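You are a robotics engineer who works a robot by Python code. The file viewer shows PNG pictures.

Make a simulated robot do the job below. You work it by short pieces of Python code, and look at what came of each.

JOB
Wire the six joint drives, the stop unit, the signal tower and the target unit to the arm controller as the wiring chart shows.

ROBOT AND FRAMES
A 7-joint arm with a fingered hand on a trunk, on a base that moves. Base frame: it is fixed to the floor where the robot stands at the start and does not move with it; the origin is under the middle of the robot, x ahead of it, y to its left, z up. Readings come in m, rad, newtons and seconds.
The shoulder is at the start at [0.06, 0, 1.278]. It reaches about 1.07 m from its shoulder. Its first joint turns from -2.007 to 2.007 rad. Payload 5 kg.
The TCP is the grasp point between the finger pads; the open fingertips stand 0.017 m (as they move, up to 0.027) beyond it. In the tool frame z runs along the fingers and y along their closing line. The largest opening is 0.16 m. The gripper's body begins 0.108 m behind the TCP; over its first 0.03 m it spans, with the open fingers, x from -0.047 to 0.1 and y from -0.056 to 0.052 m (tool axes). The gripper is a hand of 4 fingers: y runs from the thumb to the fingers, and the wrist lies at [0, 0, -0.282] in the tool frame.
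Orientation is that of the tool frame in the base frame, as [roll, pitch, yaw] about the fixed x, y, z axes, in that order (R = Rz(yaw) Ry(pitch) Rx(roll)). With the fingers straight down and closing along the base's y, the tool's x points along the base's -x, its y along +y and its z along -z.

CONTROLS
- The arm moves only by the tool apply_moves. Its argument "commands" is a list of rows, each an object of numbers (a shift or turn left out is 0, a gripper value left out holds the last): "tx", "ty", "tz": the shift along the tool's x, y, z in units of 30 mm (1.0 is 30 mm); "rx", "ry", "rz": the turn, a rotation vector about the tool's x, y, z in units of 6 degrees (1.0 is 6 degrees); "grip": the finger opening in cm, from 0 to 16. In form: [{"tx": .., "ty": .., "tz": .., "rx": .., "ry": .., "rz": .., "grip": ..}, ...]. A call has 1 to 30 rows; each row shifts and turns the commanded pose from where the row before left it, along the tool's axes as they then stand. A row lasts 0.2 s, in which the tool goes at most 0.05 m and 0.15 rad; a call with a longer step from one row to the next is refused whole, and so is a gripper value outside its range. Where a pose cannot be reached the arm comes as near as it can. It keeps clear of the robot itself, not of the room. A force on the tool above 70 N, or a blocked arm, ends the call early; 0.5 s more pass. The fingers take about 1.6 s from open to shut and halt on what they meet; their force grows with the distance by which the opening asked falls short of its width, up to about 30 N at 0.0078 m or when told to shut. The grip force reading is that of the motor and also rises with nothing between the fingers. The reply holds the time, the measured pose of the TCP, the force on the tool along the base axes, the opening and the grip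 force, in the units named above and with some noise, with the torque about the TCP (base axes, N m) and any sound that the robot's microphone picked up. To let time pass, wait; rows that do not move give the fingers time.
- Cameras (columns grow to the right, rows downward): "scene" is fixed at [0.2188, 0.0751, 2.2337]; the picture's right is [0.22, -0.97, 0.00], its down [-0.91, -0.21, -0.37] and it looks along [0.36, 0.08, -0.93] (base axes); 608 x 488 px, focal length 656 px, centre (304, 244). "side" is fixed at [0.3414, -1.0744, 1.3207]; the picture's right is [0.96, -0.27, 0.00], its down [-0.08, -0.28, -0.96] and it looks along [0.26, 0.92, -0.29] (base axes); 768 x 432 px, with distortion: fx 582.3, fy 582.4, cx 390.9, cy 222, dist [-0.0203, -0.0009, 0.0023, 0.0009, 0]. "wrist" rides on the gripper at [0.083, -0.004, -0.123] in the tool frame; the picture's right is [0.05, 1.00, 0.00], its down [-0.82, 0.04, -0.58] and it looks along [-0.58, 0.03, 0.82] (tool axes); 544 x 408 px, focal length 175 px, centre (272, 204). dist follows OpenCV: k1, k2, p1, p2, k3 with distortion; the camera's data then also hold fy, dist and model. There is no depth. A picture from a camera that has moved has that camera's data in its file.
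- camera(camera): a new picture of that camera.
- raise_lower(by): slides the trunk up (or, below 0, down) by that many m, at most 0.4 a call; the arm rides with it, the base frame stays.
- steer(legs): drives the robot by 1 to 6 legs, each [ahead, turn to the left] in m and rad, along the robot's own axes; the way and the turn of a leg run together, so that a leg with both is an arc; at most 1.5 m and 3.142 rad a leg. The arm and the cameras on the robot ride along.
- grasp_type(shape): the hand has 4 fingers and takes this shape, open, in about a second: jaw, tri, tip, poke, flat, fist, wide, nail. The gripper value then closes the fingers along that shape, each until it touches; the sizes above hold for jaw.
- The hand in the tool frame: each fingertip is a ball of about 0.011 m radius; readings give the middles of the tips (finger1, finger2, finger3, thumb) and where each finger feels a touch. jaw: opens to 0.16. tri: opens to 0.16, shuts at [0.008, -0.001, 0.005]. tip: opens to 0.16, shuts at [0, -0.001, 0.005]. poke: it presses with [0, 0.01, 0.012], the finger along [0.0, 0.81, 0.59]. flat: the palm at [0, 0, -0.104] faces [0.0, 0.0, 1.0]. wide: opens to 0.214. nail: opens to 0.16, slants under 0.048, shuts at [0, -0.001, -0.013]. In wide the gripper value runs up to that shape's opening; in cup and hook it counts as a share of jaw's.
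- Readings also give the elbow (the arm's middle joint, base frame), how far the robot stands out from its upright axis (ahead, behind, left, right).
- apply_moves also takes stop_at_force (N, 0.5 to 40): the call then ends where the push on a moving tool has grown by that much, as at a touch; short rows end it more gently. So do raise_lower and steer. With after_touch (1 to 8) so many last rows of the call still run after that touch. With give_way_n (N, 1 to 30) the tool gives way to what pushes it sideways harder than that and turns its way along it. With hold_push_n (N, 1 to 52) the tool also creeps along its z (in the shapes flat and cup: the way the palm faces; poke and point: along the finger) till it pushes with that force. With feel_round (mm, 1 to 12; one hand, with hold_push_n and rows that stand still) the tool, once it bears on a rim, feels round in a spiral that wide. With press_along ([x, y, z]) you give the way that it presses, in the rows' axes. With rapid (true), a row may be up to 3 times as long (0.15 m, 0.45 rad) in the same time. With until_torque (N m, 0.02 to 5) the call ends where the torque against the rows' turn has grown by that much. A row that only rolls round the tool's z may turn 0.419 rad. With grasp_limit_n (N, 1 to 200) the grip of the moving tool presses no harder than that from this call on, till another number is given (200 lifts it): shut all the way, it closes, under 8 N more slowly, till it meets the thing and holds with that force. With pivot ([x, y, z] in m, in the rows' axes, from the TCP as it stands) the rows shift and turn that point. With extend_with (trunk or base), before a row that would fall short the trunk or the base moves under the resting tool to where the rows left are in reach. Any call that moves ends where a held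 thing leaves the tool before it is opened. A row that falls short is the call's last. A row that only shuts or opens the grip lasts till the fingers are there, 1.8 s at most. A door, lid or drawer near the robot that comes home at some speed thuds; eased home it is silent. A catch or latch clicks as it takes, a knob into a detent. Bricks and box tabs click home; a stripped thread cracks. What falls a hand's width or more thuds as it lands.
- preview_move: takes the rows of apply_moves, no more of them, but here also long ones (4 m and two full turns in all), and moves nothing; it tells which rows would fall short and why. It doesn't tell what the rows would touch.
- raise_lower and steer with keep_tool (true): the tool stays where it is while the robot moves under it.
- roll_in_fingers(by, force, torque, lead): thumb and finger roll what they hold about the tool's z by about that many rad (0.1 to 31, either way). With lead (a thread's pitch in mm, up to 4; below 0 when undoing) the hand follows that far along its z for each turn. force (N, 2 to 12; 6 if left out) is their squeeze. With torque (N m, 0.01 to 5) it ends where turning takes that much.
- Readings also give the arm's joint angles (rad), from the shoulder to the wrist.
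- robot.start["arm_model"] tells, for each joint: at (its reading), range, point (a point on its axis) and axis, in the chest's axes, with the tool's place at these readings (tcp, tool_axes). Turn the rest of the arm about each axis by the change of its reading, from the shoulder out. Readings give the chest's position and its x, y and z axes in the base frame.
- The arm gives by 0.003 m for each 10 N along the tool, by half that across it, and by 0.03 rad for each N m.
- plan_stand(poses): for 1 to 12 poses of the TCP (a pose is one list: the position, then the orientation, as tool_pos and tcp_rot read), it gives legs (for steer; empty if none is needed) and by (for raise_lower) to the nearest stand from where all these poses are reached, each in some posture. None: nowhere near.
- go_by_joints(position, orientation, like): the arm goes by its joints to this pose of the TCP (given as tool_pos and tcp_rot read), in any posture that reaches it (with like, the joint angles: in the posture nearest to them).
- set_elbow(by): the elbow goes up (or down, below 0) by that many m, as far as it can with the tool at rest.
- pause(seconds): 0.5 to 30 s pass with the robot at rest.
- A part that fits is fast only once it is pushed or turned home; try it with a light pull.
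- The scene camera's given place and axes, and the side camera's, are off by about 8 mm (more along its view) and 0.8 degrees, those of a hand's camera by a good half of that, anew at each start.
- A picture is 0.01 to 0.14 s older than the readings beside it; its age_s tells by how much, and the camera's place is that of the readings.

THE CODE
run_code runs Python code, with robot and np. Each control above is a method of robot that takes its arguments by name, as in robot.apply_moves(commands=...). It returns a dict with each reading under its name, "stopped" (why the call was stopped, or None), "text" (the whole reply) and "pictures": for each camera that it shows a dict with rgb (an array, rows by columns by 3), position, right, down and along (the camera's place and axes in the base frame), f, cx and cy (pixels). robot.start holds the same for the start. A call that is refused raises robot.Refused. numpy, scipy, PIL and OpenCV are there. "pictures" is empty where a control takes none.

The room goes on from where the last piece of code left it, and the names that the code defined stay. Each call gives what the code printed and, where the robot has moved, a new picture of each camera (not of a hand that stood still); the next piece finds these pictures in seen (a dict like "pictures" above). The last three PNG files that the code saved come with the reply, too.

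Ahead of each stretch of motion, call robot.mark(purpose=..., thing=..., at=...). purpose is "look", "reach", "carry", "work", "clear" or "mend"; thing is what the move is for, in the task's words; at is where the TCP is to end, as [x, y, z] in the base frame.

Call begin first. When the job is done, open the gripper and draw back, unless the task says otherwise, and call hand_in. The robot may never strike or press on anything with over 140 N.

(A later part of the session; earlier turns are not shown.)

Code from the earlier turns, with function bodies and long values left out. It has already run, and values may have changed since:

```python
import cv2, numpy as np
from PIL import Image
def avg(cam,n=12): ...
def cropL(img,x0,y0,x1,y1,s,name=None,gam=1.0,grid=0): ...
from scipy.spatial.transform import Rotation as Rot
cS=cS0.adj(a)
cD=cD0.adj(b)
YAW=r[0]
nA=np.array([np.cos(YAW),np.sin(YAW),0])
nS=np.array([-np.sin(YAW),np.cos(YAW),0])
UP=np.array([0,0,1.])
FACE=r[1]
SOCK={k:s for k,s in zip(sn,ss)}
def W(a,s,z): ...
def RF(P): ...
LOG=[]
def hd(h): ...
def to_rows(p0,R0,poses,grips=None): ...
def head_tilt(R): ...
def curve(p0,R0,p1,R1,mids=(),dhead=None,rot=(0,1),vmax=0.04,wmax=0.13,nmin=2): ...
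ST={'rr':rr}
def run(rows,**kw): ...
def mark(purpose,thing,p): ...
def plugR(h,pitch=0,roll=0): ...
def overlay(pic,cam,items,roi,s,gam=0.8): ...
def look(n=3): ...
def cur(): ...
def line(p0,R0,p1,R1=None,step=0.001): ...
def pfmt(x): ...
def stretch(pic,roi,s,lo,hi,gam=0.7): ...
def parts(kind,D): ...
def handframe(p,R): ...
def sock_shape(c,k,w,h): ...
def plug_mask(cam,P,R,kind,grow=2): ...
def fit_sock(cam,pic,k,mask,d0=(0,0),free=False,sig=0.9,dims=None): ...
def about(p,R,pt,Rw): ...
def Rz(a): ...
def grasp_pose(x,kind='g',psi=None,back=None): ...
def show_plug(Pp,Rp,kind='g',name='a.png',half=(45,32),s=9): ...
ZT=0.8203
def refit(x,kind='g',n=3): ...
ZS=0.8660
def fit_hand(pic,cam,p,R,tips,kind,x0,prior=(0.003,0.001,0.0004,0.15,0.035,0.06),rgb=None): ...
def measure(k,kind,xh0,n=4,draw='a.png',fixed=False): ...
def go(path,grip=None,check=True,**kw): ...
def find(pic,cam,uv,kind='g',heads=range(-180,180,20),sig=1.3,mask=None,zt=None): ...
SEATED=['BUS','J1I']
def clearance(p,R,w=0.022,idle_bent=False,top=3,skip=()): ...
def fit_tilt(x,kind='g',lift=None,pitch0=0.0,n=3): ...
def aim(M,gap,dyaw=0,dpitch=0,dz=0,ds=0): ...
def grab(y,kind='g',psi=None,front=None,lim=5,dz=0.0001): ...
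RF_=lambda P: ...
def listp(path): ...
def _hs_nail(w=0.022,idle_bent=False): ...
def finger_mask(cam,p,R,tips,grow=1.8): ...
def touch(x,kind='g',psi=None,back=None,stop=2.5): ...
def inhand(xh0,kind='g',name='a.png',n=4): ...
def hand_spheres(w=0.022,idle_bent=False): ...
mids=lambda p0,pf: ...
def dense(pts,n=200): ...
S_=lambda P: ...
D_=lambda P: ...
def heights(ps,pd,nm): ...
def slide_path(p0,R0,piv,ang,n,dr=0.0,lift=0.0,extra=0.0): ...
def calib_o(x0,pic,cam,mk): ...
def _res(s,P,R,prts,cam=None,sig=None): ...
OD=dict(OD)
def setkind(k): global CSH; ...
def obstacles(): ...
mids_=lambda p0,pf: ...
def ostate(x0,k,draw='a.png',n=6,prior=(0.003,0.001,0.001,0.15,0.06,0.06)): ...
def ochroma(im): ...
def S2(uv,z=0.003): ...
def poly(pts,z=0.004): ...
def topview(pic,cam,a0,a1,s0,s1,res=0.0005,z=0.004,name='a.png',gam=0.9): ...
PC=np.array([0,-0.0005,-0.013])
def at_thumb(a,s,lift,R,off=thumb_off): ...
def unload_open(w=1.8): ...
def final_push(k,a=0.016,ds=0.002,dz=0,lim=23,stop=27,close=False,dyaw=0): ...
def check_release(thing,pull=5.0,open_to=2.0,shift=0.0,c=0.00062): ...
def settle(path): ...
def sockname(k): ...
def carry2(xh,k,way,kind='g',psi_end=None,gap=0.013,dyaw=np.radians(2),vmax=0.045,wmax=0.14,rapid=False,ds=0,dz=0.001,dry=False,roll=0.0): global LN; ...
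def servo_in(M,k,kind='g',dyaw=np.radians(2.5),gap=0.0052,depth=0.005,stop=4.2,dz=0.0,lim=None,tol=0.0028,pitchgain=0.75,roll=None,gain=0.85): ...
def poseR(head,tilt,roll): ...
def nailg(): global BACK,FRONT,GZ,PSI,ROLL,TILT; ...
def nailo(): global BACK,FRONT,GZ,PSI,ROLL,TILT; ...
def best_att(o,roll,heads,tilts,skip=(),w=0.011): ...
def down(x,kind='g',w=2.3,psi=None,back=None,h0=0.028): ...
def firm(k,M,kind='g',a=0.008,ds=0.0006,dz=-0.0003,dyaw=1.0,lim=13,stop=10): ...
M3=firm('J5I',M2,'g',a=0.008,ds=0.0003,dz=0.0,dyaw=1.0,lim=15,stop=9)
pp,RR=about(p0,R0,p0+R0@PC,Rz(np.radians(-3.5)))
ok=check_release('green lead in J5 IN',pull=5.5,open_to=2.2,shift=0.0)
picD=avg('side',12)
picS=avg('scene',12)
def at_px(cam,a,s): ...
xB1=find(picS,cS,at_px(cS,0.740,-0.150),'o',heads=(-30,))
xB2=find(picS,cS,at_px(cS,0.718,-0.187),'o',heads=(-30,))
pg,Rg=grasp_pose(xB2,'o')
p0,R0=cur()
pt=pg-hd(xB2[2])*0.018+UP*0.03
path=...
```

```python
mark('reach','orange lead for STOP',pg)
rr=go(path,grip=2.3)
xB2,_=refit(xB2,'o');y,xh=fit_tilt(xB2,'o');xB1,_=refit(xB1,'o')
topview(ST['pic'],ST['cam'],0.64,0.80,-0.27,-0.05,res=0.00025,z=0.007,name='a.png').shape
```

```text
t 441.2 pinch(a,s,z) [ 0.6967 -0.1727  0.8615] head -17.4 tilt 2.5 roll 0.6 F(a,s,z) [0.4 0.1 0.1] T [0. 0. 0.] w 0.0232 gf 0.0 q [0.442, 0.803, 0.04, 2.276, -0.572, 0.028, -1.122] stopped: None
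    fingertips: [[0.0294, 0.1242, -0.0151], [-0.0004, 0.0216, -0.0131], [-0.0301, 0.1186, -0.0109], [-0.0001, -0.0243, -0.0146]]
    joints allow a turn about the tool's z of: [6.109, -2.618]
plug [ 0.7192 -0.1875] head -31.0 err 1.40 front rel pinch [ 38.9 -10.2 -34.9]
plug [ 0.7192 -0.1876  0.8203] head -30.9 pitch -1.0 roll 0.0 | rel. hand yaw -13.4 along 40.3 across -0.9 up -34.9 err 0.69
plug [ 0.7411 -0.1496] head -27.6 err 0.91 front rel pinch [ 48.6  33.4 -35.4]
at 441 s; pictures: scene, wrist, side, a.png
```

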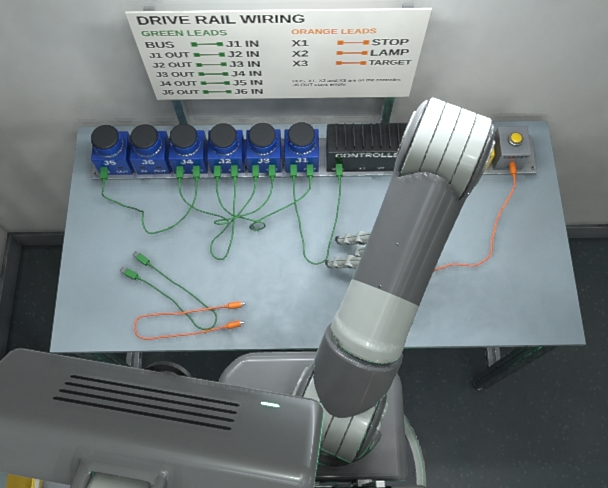

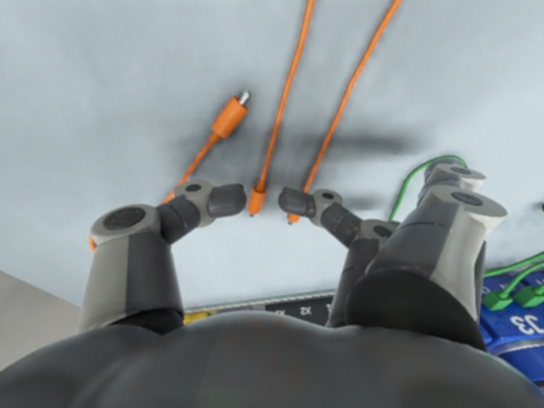

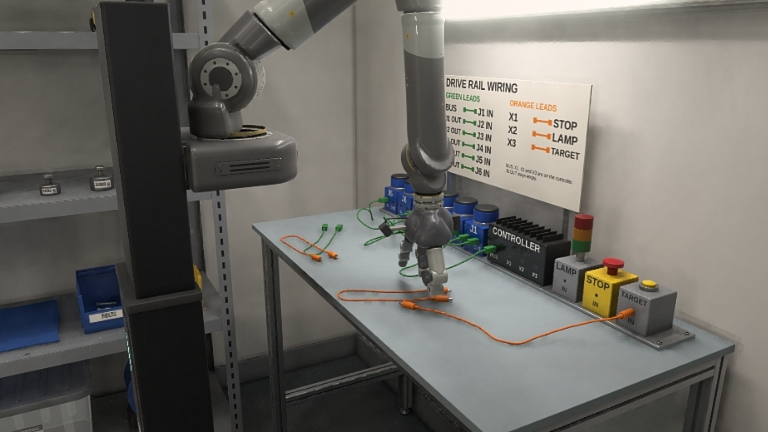

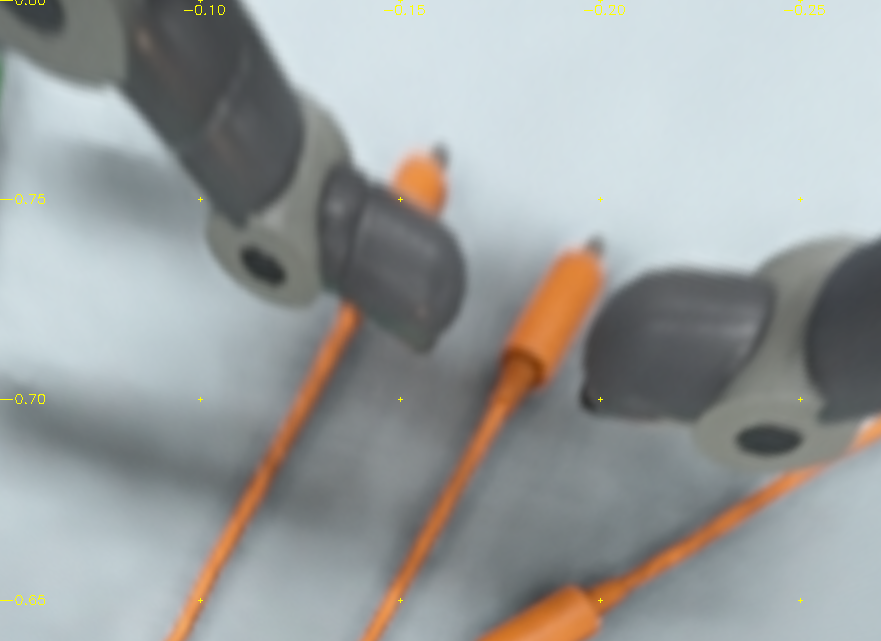

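```python
def down_behind(y,kind='o',psi=None,back=0.017,h=0.0022,stop=3):
    pg,Rg=grasp_pose(y,kind,psi);p0,R0=cur();b=pg-hd(y[2])*back
    ps=curve(p0,R0,pg+UP*h,Rg,mids=[b+UP*0.002,b+UP*0.001,b+UP*0.001],rot=(0,0.4),vmax=0.005)
    rr=run(to_rows(p0,R0,ps),stop_at_force=stop);return rr
rr=down_behind(y,psi=np.radians(14))
y,xh=fit_tilt(y,'o');show_plug(*ST['plug'],'o','a.png',half=(60,32),s=7)
```

```text
t 443.7 pinch(a,s,z) [ 0.7122 -0.1827  0.8312] head -16.9 tilt 2.5 roll 0.6 F(a,s,z) [-0.3  0.1 -1. ] T [-0.01  0.02  0.01] w 0.0233 gf 0.1 q [0.442, 0.892, 0.033, 2.196, -0.581, 0.019, -1.122] stopped: None
    fingertips: [[0.0294, 0.1242, -0.0151], [-0.0004, 0.0216, -0.0131], [-0.0301, 0.1186, -0.0109], [-0.0001, -0.0243, -0.0146]]
    joints allow a turn about the tool's z of: [6.109, -2.618]
plug [ 0.718  -0.1881  0.8203] head -30.9 pitch -3.5 roll 0.0 | rel. hand yaw -13.8 along 22.3 across -1.5 up -5.0 err 0.88
at 444 s; pictures: scene, wrist, side, a.png
```

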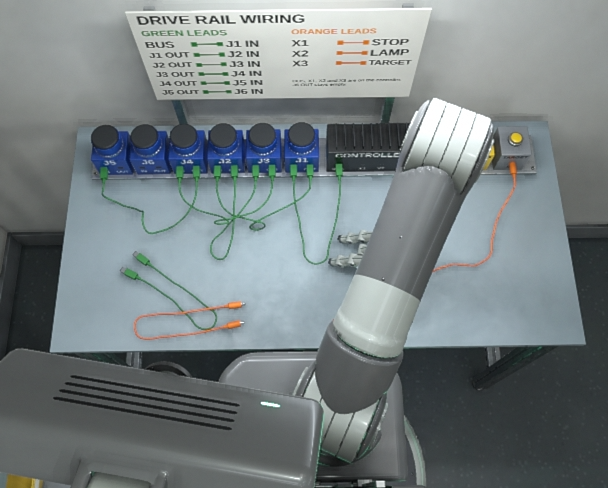

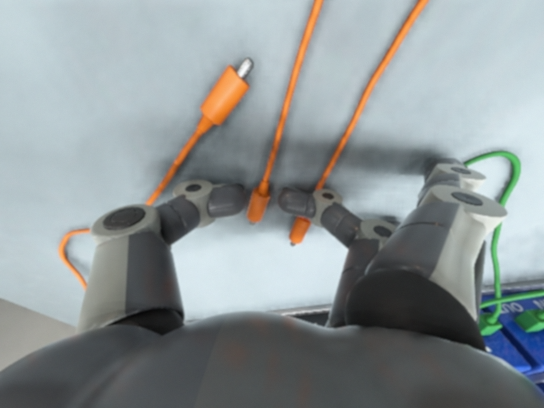

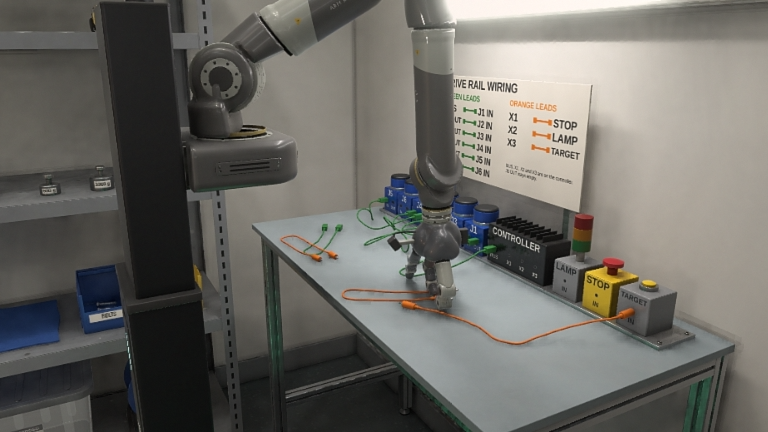

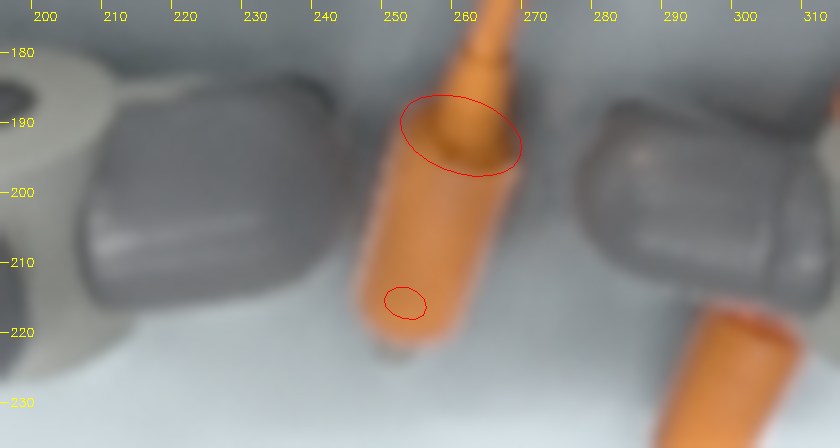

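```python
y[3]=0
xh0=grab(y,'o',psi=np.radians(13),lim=5)
xh=inhand(xh0,'o')
```

```text
t 445.3 pinch(a,s,z) [ 0.7103 -0.1832  0.8328] head -17.5 tilt 2.5 roll 0.7 F(a,s,z) [-0.5 -0.6  1.9] T [-0.05  0.02 -0.03] w 0.0237 gf 0.0 q [0.442, 0.892, 0.031, 2.196, -0.578, 0.017, -1.119] stopped: stopped in row 5: the force on the tool changed by as much as was asked; the commanded pose now lies on the row's line, as far along as the tool got
    fingertips: [[0.0294, 0.1242, -0.0151], [-0.0004, 0.0216, -0.0131], [-0.0301, 0.1186, -0.0109], [-0.0001, -0.0243, -0.0146]]
    touch: [-, -, -, [0.0017, -0.0226, -0.0016]]
    joints allow a turn about the tool's z of: [6.109, -2.618]
    stopped in row 5: the force on the tool changed by as much as was asked; the commanded pose now lies on the row's line, as far along as the tool got
plug [ 0.7172 -0.1876  0.8209] head -30.6 pitch -3.1 roll 0.0 | rel. hand yaw -13.3 along 22.1 across -0.2 up -4.4 err 0.97
t 446.8 pinch(a,s,z) [ 0.7108 -0.1811  0.8326] head -17.8 tilt 2.6 roll 0.8 F(a,s,z) [1.  2.2 2.9] T [ 0.35 -0.13  0.  ] w 0.0091 gf 5.4 q [0.445, 0.89, 0.037, 2.197, -0.574, 0.016, -1.115] stopped: None
    mean force: [-0.12, 1.04, 1.78]
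    fingertips: [[0.0304, 0.1179, -0.0093], [-0.0003, 0.0141, -0.0117], [-0.0296, 0.1139, -0.0062], [0.0, -0.018, -0.0143]]
    touch: [[0.0308, 0.1175, -0.0004], [0.0008, 0.0054, -0.0086], [-0.0305, 0.1145, 0.0023], [-0.0009, -0.0079, -0.0107]]
    joints allow a turn about the tool's z of: [6.109, -2.618]
in hand fwd 22.0 left -4.4 up -4.5 mm, yaw -8.9 pitch -3.0 roll -0.0 tip [31.9 -6.  -5. ] err 0.76
at 447 s; pictures: scene, wrist, side, a.png
```

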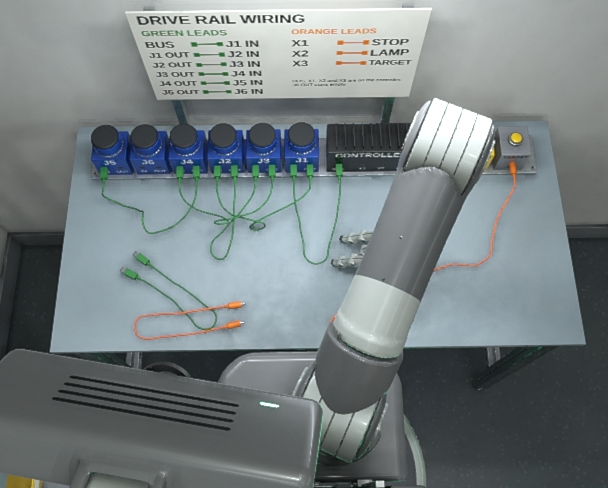

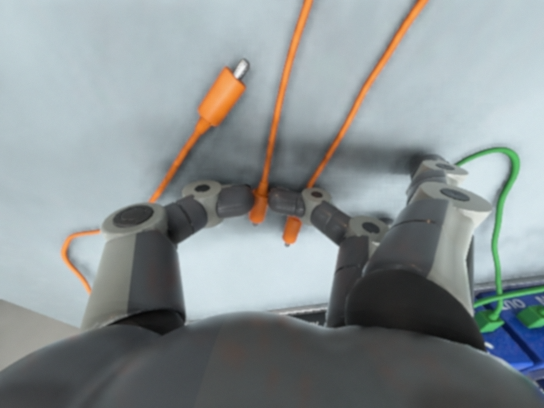

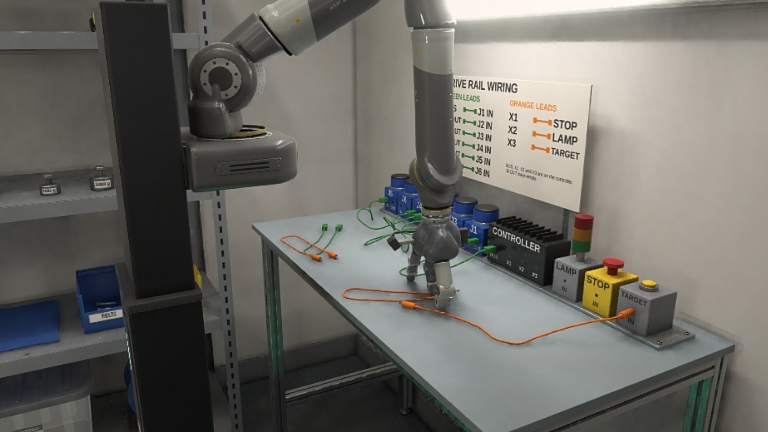

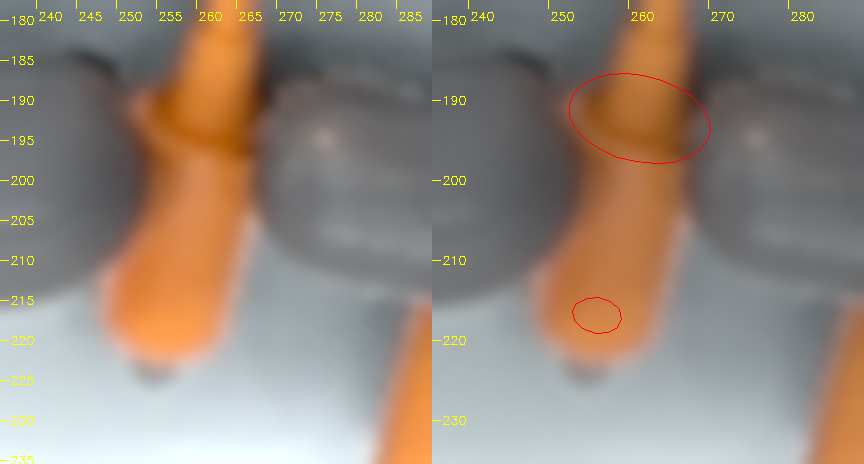

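```python
xh[4]=-0.02
way=[(0.722,-0.190,0.868,-16),(0.795,-0.295,0.892,-2),(0.865,-0.378,0.880,None)]
M=carry2(xh,'STOP',way,'o',gap=0.011,dyaw=np.radians(2.0),dz=0.001,vmax=0.032)
```

```text
14 rows, clearance (17.3, 'thumbk2', 'TARGET')
t 450.6 pinch(a,s,z) [ 0.9037 -0.3921  0.8687] head 10.9 tilt 3.2 roll -0.4 F(a,s,z) [ 0.7 -0.6 -1.1] T [0.   0.01 0.  ] w 0.0091 gf 5.2 q [0.869, 1.192, 0.459, 1.292, -0.817, 0.866, -2.232] stopped: None
    fingertips: [[0.0301, 0.1003, 0.0016], [-0.0003, 0.0141, -0.0117], [-0.0297, 0.0998, 0.0026], [0.0, -0.018, -0.0143]]
    touch: [-, [0.0004, 0.0064, -0.009], -, [-0.0018, -0.0078, -0.0112]]
    joints allow a turn about the tool's z of: [6.283, -0.873]
hand fwd 22.5 left -4.2 up -5.9 mm, yaw -8.4 pitch -4.7 roll -0.0 tip [32.4 -5.7 -6.7] 1.1
sock d [0.03 0.93] +- [0.03 0.03] 0.84 | socket - tip (a,s,z) mm [10.76  1.11  4.08] plug yaw 2.3 pitch -4.0 roll -0.4 idle gap 21.9 thumb gap 28.0
at 451 s; pictures: scene, wrist, side, a.png
```

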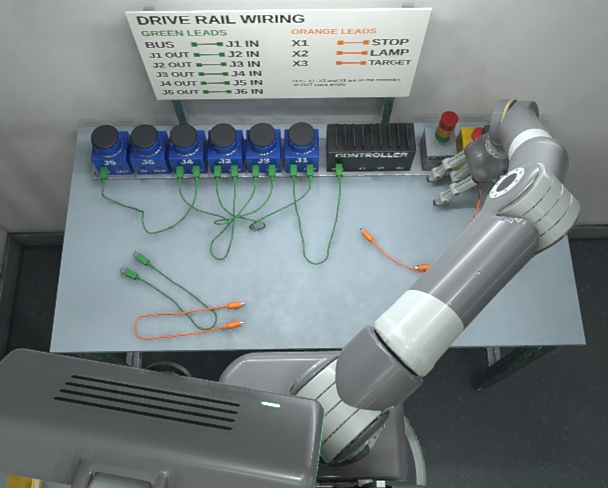

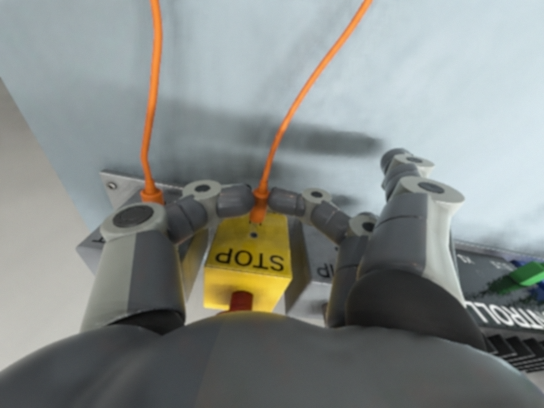

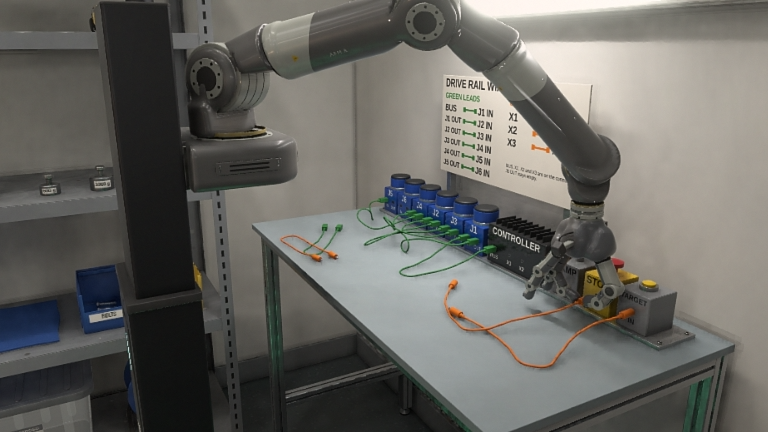

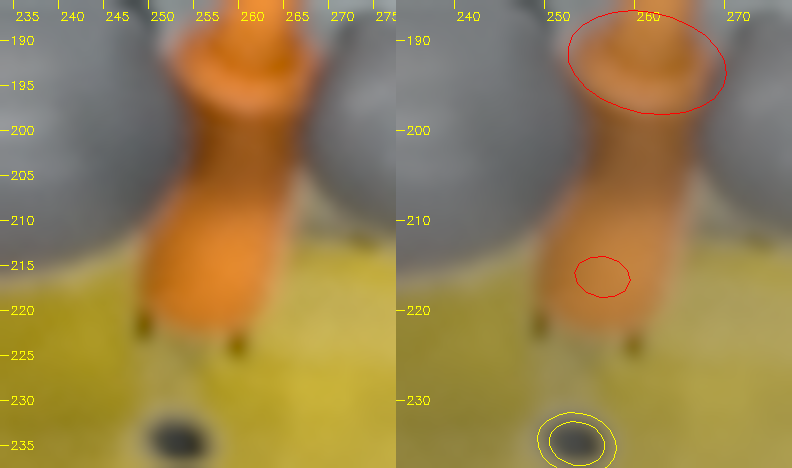

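```python
picD=avg('side',16)
c=cD.proj(M['tip']);roi=np.array([int(c[0])-30,int(c[1])-20,int(c[0])+22,int(c[1])+20])
b=overlay(picD,cD,[(M['Pp'],M['Rp'],parts('o',OD))],roi,12,gam=0.7)
for ww in(0.0059,0.0084): cv2.polylines(b,[np.round((cD.proj(sock_shape(M['so'],'STOP',ww,ww))-roi[:2]+0.5)*12).astype(np.int32)],True,(0,255,255),1)
Image.fromarray(np.hstack([stretch(picD,roi,12,10,200),b])).save('a.png')
for dy in (2,3,4):
  p1,R1=aim(M,0.0,dyaw=np.radians(dy),dpitch=-0.03);print(dy,np.degrees(head_tilt(R1)[0]-YAW),np.degrees(head_tilt(R1)[1]),clearance(p1+nA*0.0095,R1,w=0.009,idle_bent=True,top=5))
```

```text
2 10.422603129486593 5.472046499018821 [(-0.9, 'thumbk2', 'TARGET'), (-0.8, 'idle_front', 'LAMP'), (4.2, 'thumbk1', 'STOP'), (17.5, 'palm', 'STOPBUTTON'), (19.1, 'thumbk2', 'TARGETBUTTON')]
3 11.42260312948659 5.4720464990188225 [(-2.0, 'thumbk2', 'TARGET'), (0.9, 'idle_front', 'LAMP'), (3.8, 'thumbk1', 'STOP'), (17.5, 'palm', 'STOPBUTTON'), (18.0, 'thumbk2', 'TARGETBUTTON')]
4 12.422603129486584 5.472046499018821 [(-3.1, 'thumbk2', 'TARGET'), (2.6, 'idle_front', 'LAMP'), (3.3, 'thumbk1', 'STOP'), (16.9, 'thumbk2', 'TARGETBUTTON'), (17.5, 'palm', 'STOPBUTTON')]
at 451 s; pictures: a.png
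```

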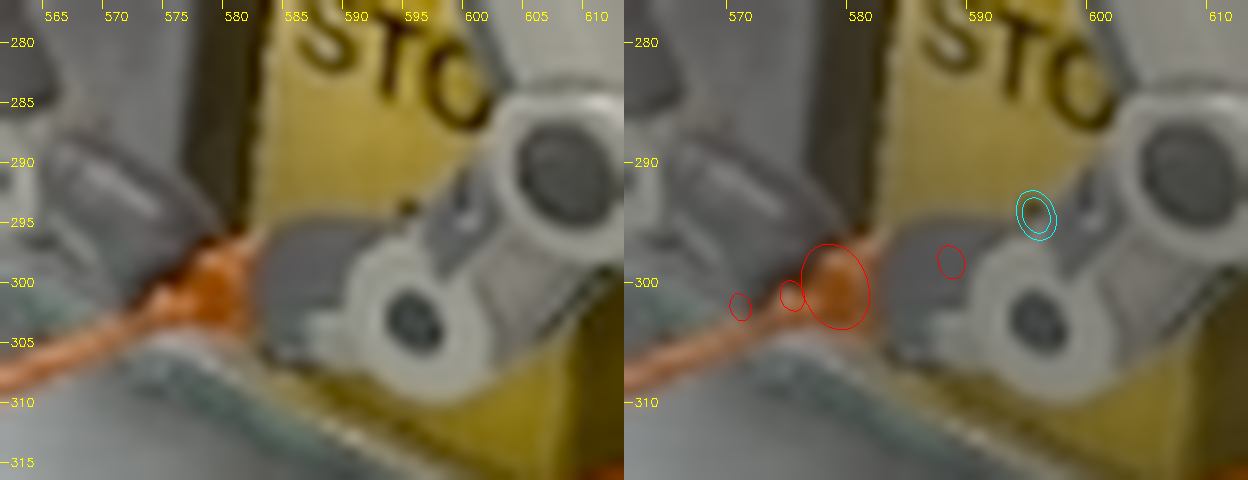

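```python
pic,cam=look(10);o,F=handframe(ST['p'],ST['R'])
def outline_o(x):
    Pp=o+F@x[:3];Rp=F@plugR(*x[3:]);an=np.linspace(0,2*np.pi,40);out=[]
    for xx,r in((0,0.00695),(-0.0277,0.00695),(0.010,0.00275),(0.00725,0.00275)):
        out.append(cam.proj(Pp+np.column_stack([np.full(40,xx),r*np.cos(an),r*np.sin(an)])@Rp.T))
    return out
roi=np.array([240,180,275,242]);ims=[stretch(pic,roi,12,30,190)]
for x in (np.r_[0.022,-0.0043,-0.00445,np.radians(-8.6),0,0],M['x']):
    b=stretch(pic,roi,12,30,190).copy()
    for c in outline_o(x): cv2.polylines(b,[np.round((c-roi[:2]+0.5)*12).astype(np.int32)],True,(0,0,255),1);print(c[:,1].max().round(1),c[:,0].mean().round(1),end=' | ')
    ims.append(b);print()
Image.fromarray(np.hstack(ims)).save('a.png')
```

```text
222.5 256.4 | 196.3 261.7 | 227.1 254.6 | 224.9 255.1 | 
222.2 256.5 | 198.2 261.6 | 225.8 254.9 | 223.9 255.3 |
at 451 s; pictures: a.png
```

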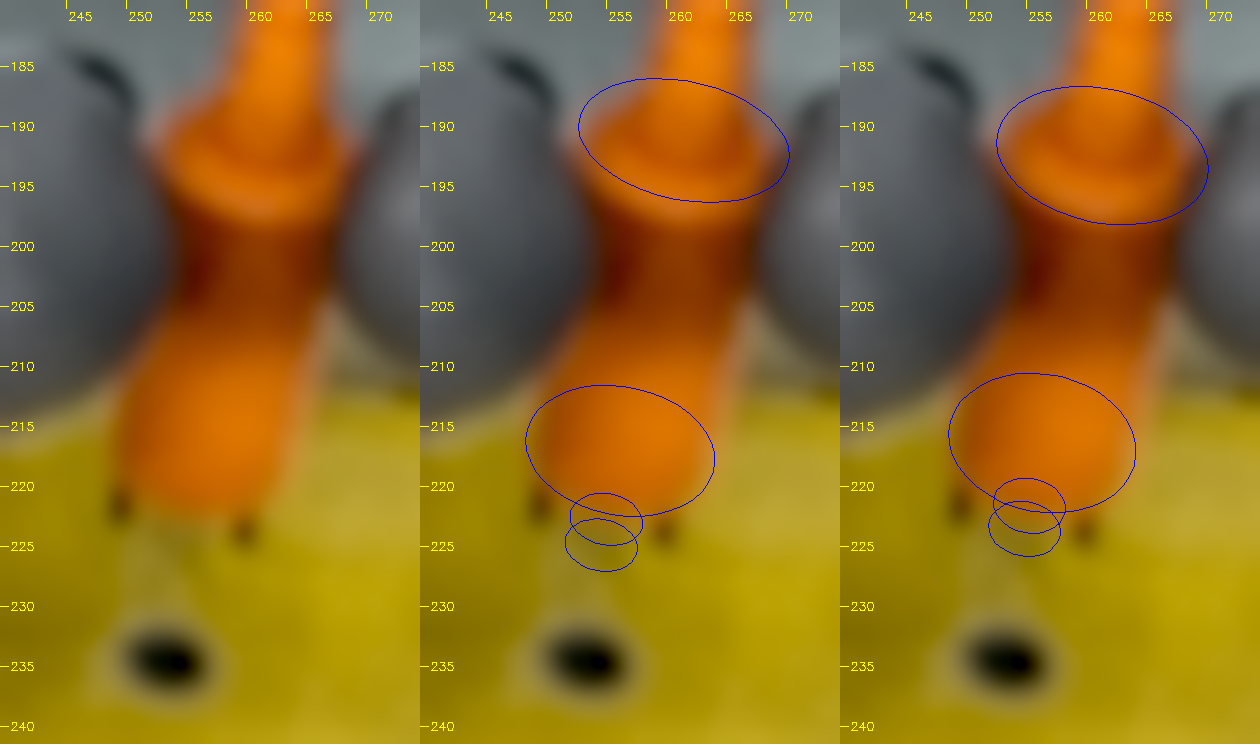

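```python
def omeasure(k,x,n=4,draw='a.png'):
    pic,cam=look(n);p,R=ST['p'],ST['R'];tips=ST['rr']['fingertips'];o,F=handframe(p,R)
    xf,sd,e,_,v=fit_hand(pic,cam,p,R,tips,'o',x);print('free fit',pfmt(xf),round(e,2))
    Pp,Rp=o+F@x[:3],F@plugR(*x[3:])
    mk=finger_mask(cam,p,R,tips)&plug_mask(cam,Pp,Rp,'o',1);d,sd2,e2=fit_sock(cam,pic,k,mk)
    tip=Pp+Rp[:,0]*OD['ln'];so=W(FACE,SOCK[k]+d[0],ZS+d[1]);off=RF(so-tip)
    print('sock d',(d*1000).round(2),'+-',(sd2*1000).round(2),round(e2,2),'| socket - tip mm',(off*1000).round(2),'plug yaw %.1f pitch %.1f'%(np.degrees(np.arctan2(Rp[:,0]@nS,Rp[:,0]@nA)),np.degrees(np.arcsin(Rp[2,0]))),clearance(p,R,w=0.009,idle_bent=0.85,top=2))
    roi=np.array([240,180,275,242]);a=stretch(pic,roi,12,15,190);b=a.copy();an=np.linspace(0,2*np.pi,40)
    for xx,r in((0,0.00695),(-0.0265,0.00695),(0.0075,0.00275)):
        cv2.polylines(b,[np.round((cam.proj(Pp+np.column_stack([np.full(40,xx),r*np.cos(an),r*np.sin(an)])@Rp.T)-roi[:2]+0.5)*12).astype(np.int32)],True,(0,0,255),1)
    for ww in(0.0059,0.0084): cv2.polylines(b,[np.round((cam.proj(sock_shape(so,k,ww,ww))-roi[:2]+0.5)*12).astype(np.int32)],True,(0,255,255),1)
    if draw: Image.fromarray(np.hstack([a,b])).save(draw)
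    return dict(x=x,xf=xf,tip=tip,so=so,Rp=Rp,Pp=Pp,d=d,off=off)
def oalign(M,k,gap=0.0055,dyaw=2.5,dpitch=1.0,dz=0.0,roll=0):
    p0,R0=cur();p1,R1=aim(M,gap,dyaw=np.radians(dyaw),dpitch=np.radians(dpitch),dz=dz)
    if roll: p1,R1=about(p1,R1,M['so'],Rot.from_rotvec(nA*np.radians(roll)).as_matrix())
    mark('work','orange plug into '+k,p1+nA*(gap+0.0095))
    ps=curve(p0,R0,p1,R1,vmax=0.009,nmin=2);run(to_rows(p0,R0,ps+[ps[-1]]))
    return omeasure(k,M['x'])
xo=np.r_[0.0222,-0.0043,-0.0050,np.radians(-8.6),np.radians(-1.5),0]
M=omeasure('STOP',xo,draw=None)
M2=oalign(M,'STOP',dyaw=2.5,dpitch=1.0)
```

```text
free fit fwd 22.7 left -4.2 up -6.1 mm, yaw -8.3 pitch -4.5 roll -0.0 1.07
sock d [0.03 0.93] +- [0.03 0.03] 0.8 | socket - tip mm [11.05  1.24  2.66] plug yaw 2.2 pitch -0.7 [(17.4, 'thumbk2', 'TARGET'), (19.6, 'idle_front', 'LAMP')]
t 451.6 pinch(a,s,z) [ 0.9089 -0.3897  0.87  ] head 11.2 tilt 4.9 roll -0.3 F(a,s,z) [ 0.5  0.5 -0.1] T [ 0.03 -0.02  0.01] w 0.0091 gf 5.3 q [0.885, 1.192, 0.475, 1.302, -0.808, 0.838, -2.239] stopped: None
    fingertips: [[0.0301, 0.1003, 0.0016], [-0.0003, 0.0141, -0.0117], [-0.0297, 0.0998, 0.0026], [0.0, -0.018, -0.0143]]
    touch: [-, [0.001, 0.0063, -0.009], -, [-0.0007, -0.0079, -0.0106]]
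    joints allow a turn about the tool's z of: [6.283, -0.873]
free fit fwd 22.7 left -4.4 up -5.1 mm, yaw -8.7 pitch -2.7 roll -0.0 0.79
sock d [-0.14  0.41] +- [0.04 0.06] 0.7 | socket - tip mm [ 5.84 -0.38 -0.26] plug yaw 2.6 pitch 1.0 [(13.0, 'thumbk2', 'TARGET'), (16.3, 'idle_front', 'LAMP')]
at 452 s; pictures: scene, wrist, side, a.png
```

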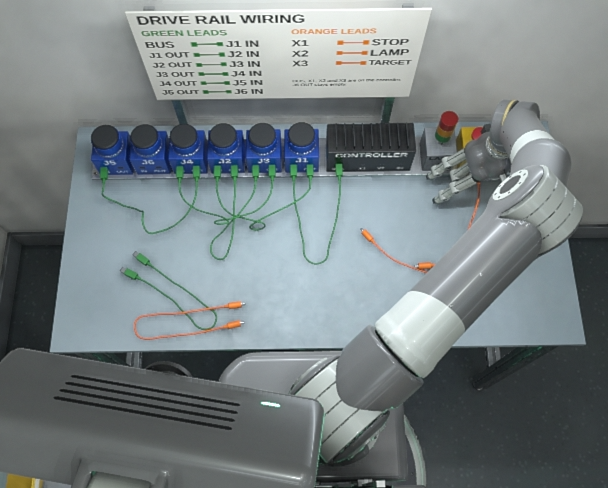

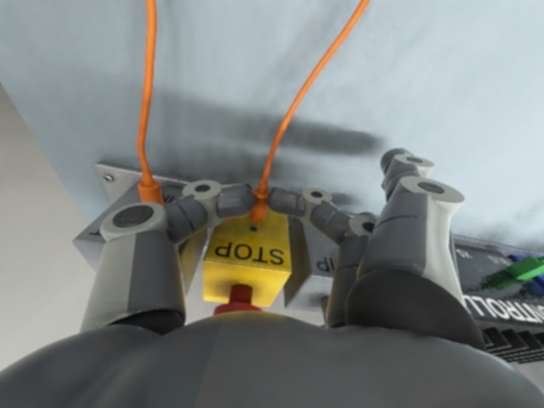

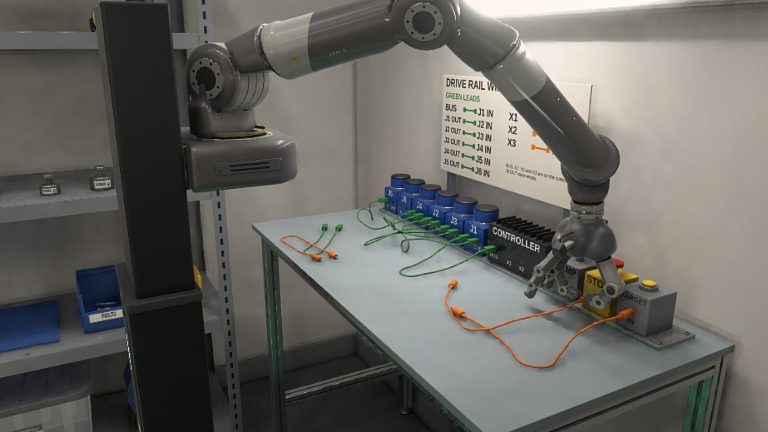

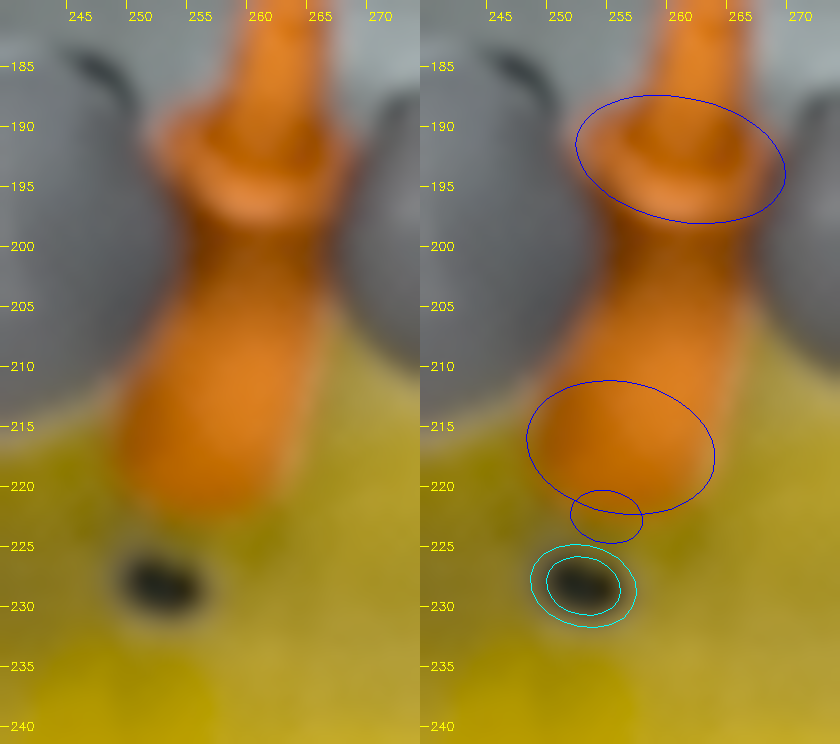

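```python
def oenter(M,k,depth=0.0055,lim=14,stop=7,dz=0.0,ds=0.0,gain=0.85):
    p0,R0=cur();g=M['off'][0];p1=p0+nS*(M['off'][1]*gain+ds)+UP*(M['off'][2]*gain+dz)+nA*max(0,g-0.003)
    rr=run(to_rows(p0,R0,[(p1,R0)]+line(p1,R0,p1+nA*(min(g,0.003)+depth),step=0.0015)),stop_at_force=stop,grasp_limit_n=lim)
    return ostate(M['x'],k,draw='b.png',n=3)
x3=oenter(M2,'STOP')
```

```text
t 453.2 pinch(a,s,z) [ 0.9168 -0.3904  0.8707] head 11.0 tilt 4.9 roll -0.1 F(a,s,z) [-6.  -1.5  0.2] T [-0.03 -0.03  0.  ] w 0.0074 gf 13.7 q [0.869, 1.208, 0.476, 1.262, -0.808, 0.862, -2.25] stopped: None
    fingertips: [[0.0307, 0.0948, 0.0041], [0.0, 0.0129, -0.0121], [-0.0292, 0.0946, 0.0053], [-0.0003, -0.0163, -0.0134]]
    touch: [-, [0.0006, 0.0061, -0.0095], -, [-0.0015, -0.0081, -0.0113]]
    joints allow a turn about the tool's z of: [6.283, -0.873]
fwd 21.5 left -3.8 up -5.2 mm, yaw -7.6 pitch -4.4 roll 0.0 err 1.03 | tip depth 1.6 ds 0.4 dz 0.2 world yaw 3.4 pitch -2.0 [(4.9, 'thumbk2', 'TARGET'), (7.9, 'idle_front', 'LAMP'), (9.9, 'thumbk1', 'STOP')]
at 453 s; pictures: scene, wrist, side, b.png
```

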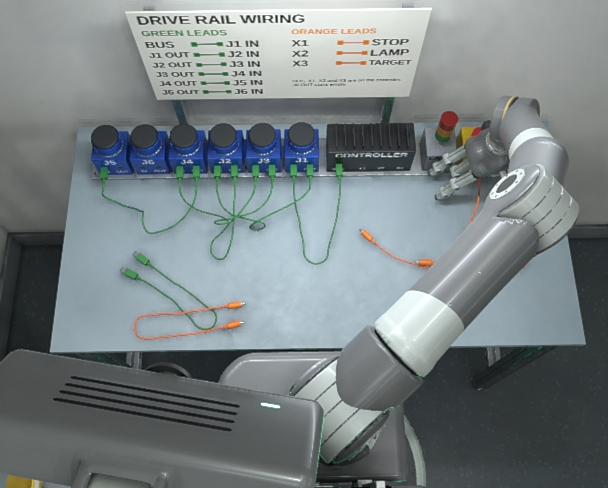

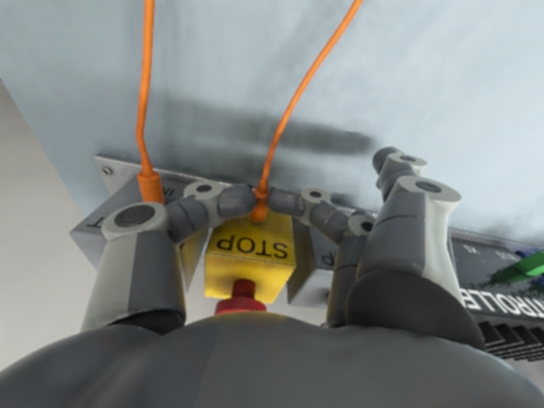

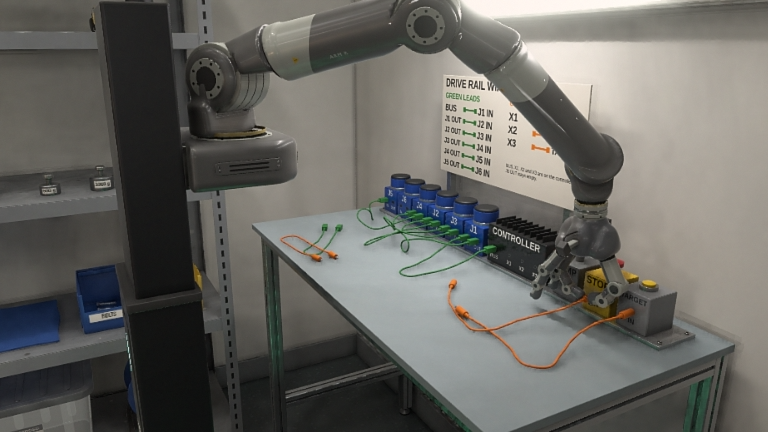

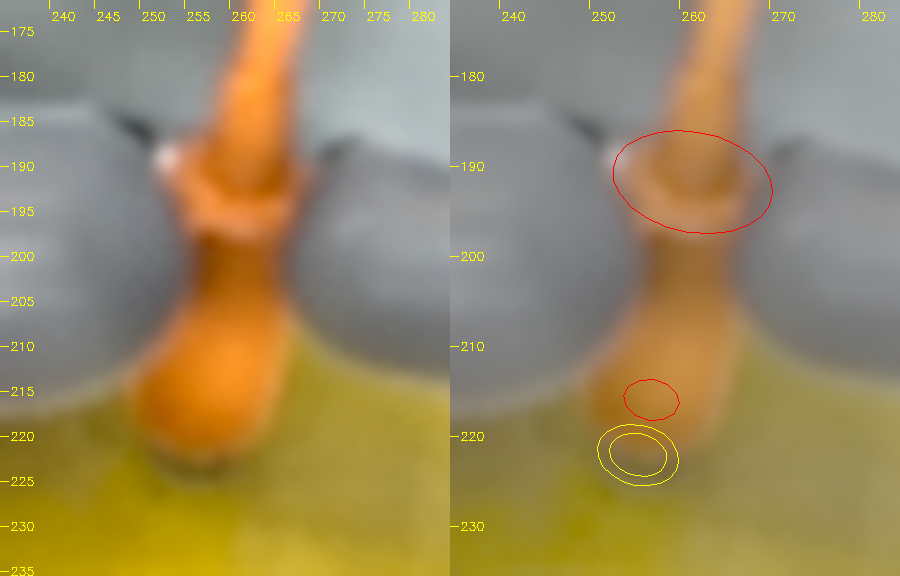

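```python
rr=final_push('STOP',a=0.0125,ds=0.0008,dz=-0.0002,lim=24,stop=14,dyaw=0)
x4=ostate(x3,'STOP',draw='b.png',n=3)
```

```text
t 456.0 pinch(a,s,z) [ 0.9248 -0.3908  0.8704] head 11.0 tilt 5.0 roll -0.3 F(a,s,z) [-5.4 -1.5  0.5] T [-0.02 -0.03 -0.05] w 0.0062 gf 24.1 q [0.86, 1.218, 0.476, 1.239, -0.806, 0.873, -2.257] stopped: stopped in row 10: the force on the tool changed by as much as was asked; the commanded pose now lies on the row's line, as far along as the tool got
    fingertips: [[0.0307, 0.0948, 0.0041], [-0.0007, 0.0125, -0.0131], [-0.0292, 0.0946, 0.0053], [0.0003, -0.0158, -0.0153]]
    touch: [-, [0.0005, 0.0054, -0.0101], [-0.0424, 0.0824, -0.0297], [-0.0015, -0.007, -0.0107]]
    joints allow a turn about the tool's z of: [6.283, -0.873]
    heard: snap
    stopped in row 10: the force on the tool changed by as much as was asked; the commanded pose now lies on the row's line, as far along as the tool got
heard snap
fwd 21.3 left -3.6 up -5.4 mm, yaw -7.5 pitch -4.6 roll 0.0 err 0.98 | tip depth 8.9 ds 0.5 dz 0.3 world yaw 3.6 pitch -2.0 [(-2.6, 'thumbk2', 'TARGET'), (0.6, 'idle_front', 'LAMP'), (3.3, 'thumbk1', 'STOP')]
at 456 s; pictures: scene, wrist, side, b.png
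```

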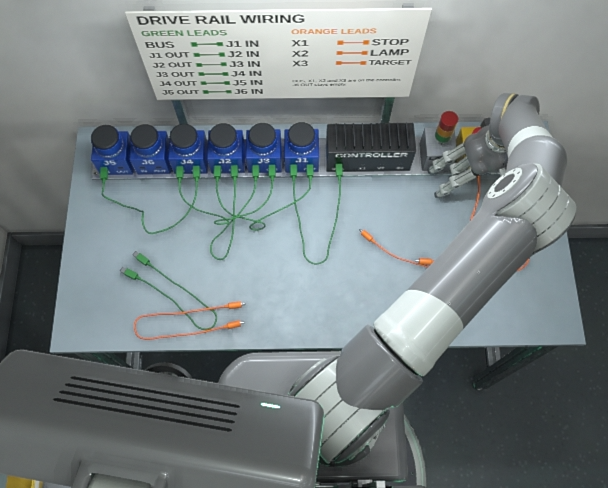

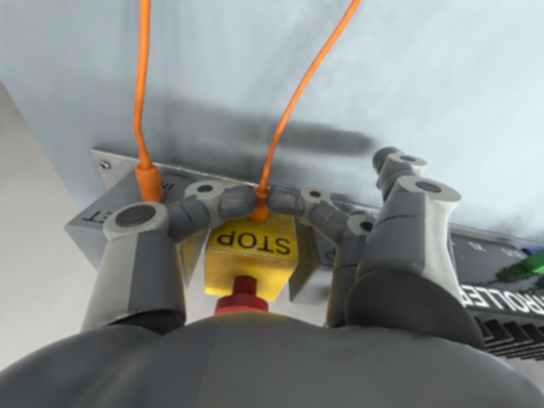

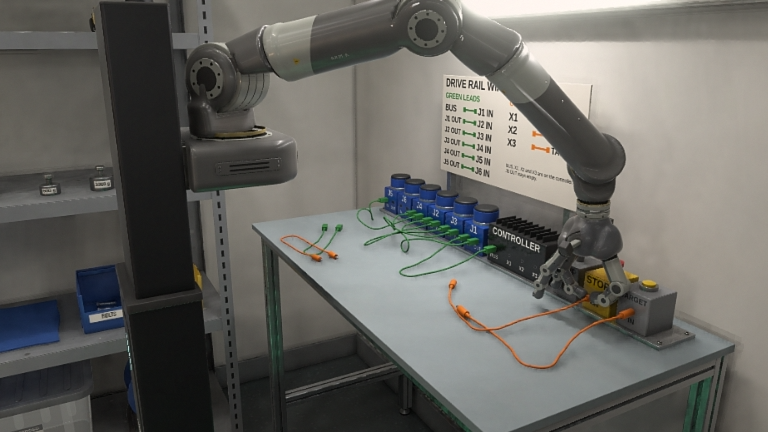

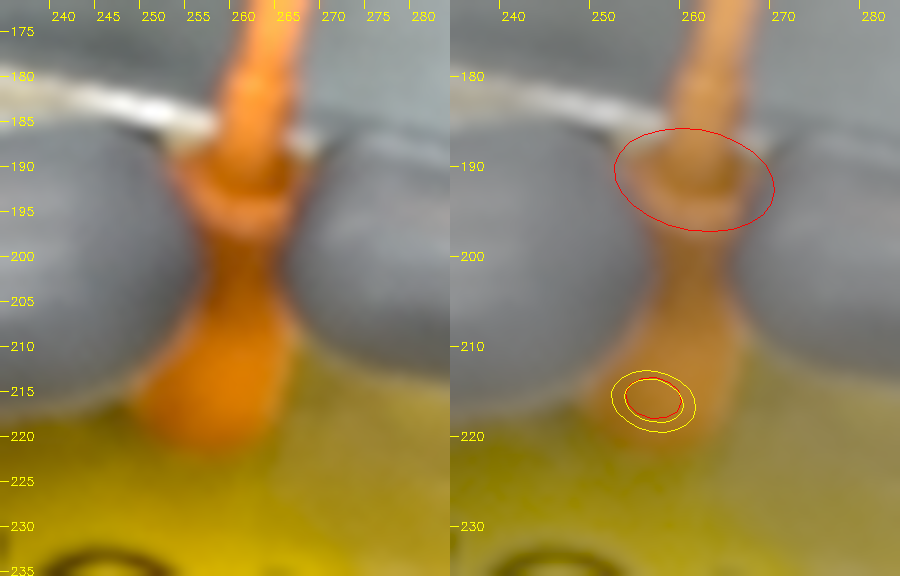

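```python
ok=check_release('orange lead in STOP',pull=5.0,open_to=2.2,shift=0.0)
if ok: SEATED.append('STOP')
picD=avg('side',12);picS=avg('scene',12)
topview(picS,cS,0.56,0.90,-0.50,-0.04,res=0.0005,name='a.png')
cropL(picD['rgb'],430,265,600,380,6,'b.png')
```

```text
t 456.8 pinch(a,s,z) [ 0.9225 -0.3912  0.871 ] head 11.1 tilt 5.0 roll -0.3 F(a,s,z) [ 7.1 -3.1 -1.1] T [ 0.01  0.1  -0.09] w 0.0059 gf 24.4 q [0.864, 1.21, 0.476, 1.253, -0.805, 0.864, -2.251] stopped: None
    fingertips: [[0.0307, 0.0948, 0.0041], [0.0005, 0.0124, -0.0121], [-0.0292, 0.0946, 0.0053], [-0.0003, -0.0161, -0.0142]]
    touch: [-, [0.0014, 0.0054, -0.01], -, [-0.0018, -0.0077, -0.0105]]
    joints allow a turn about the tool's z of: [6.283, -0.873]
pull 7.1 N, moved 1.8 mm
t 458.4 pinch(a,s,z) [ 0.9222 -0.3894  0.8698] head 11.3 tilt 4.9 roll -0.1 F(a,s,z) [ 0.2 -0.4 -0.5] T [ 0.02 -0.01 -0.02] w 0.0215 gf 0.1 q [0.864, 1.211, 0.475, 1.251, -0.806, 0.866, -2.255] stopped: None
    fingertips: [[0.0295, 0.1232, -0.0133], [-0.0008, 0.0212, -0.012], [-0.0303, 0.119, -0.0107], [-0.0002, -0.0243, -0.0144]]
    joints allow a turn about the tool's z of: [6.283, -0.873]
at 458 s; pictures: scene, wrist, side, a.png, b.png
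```

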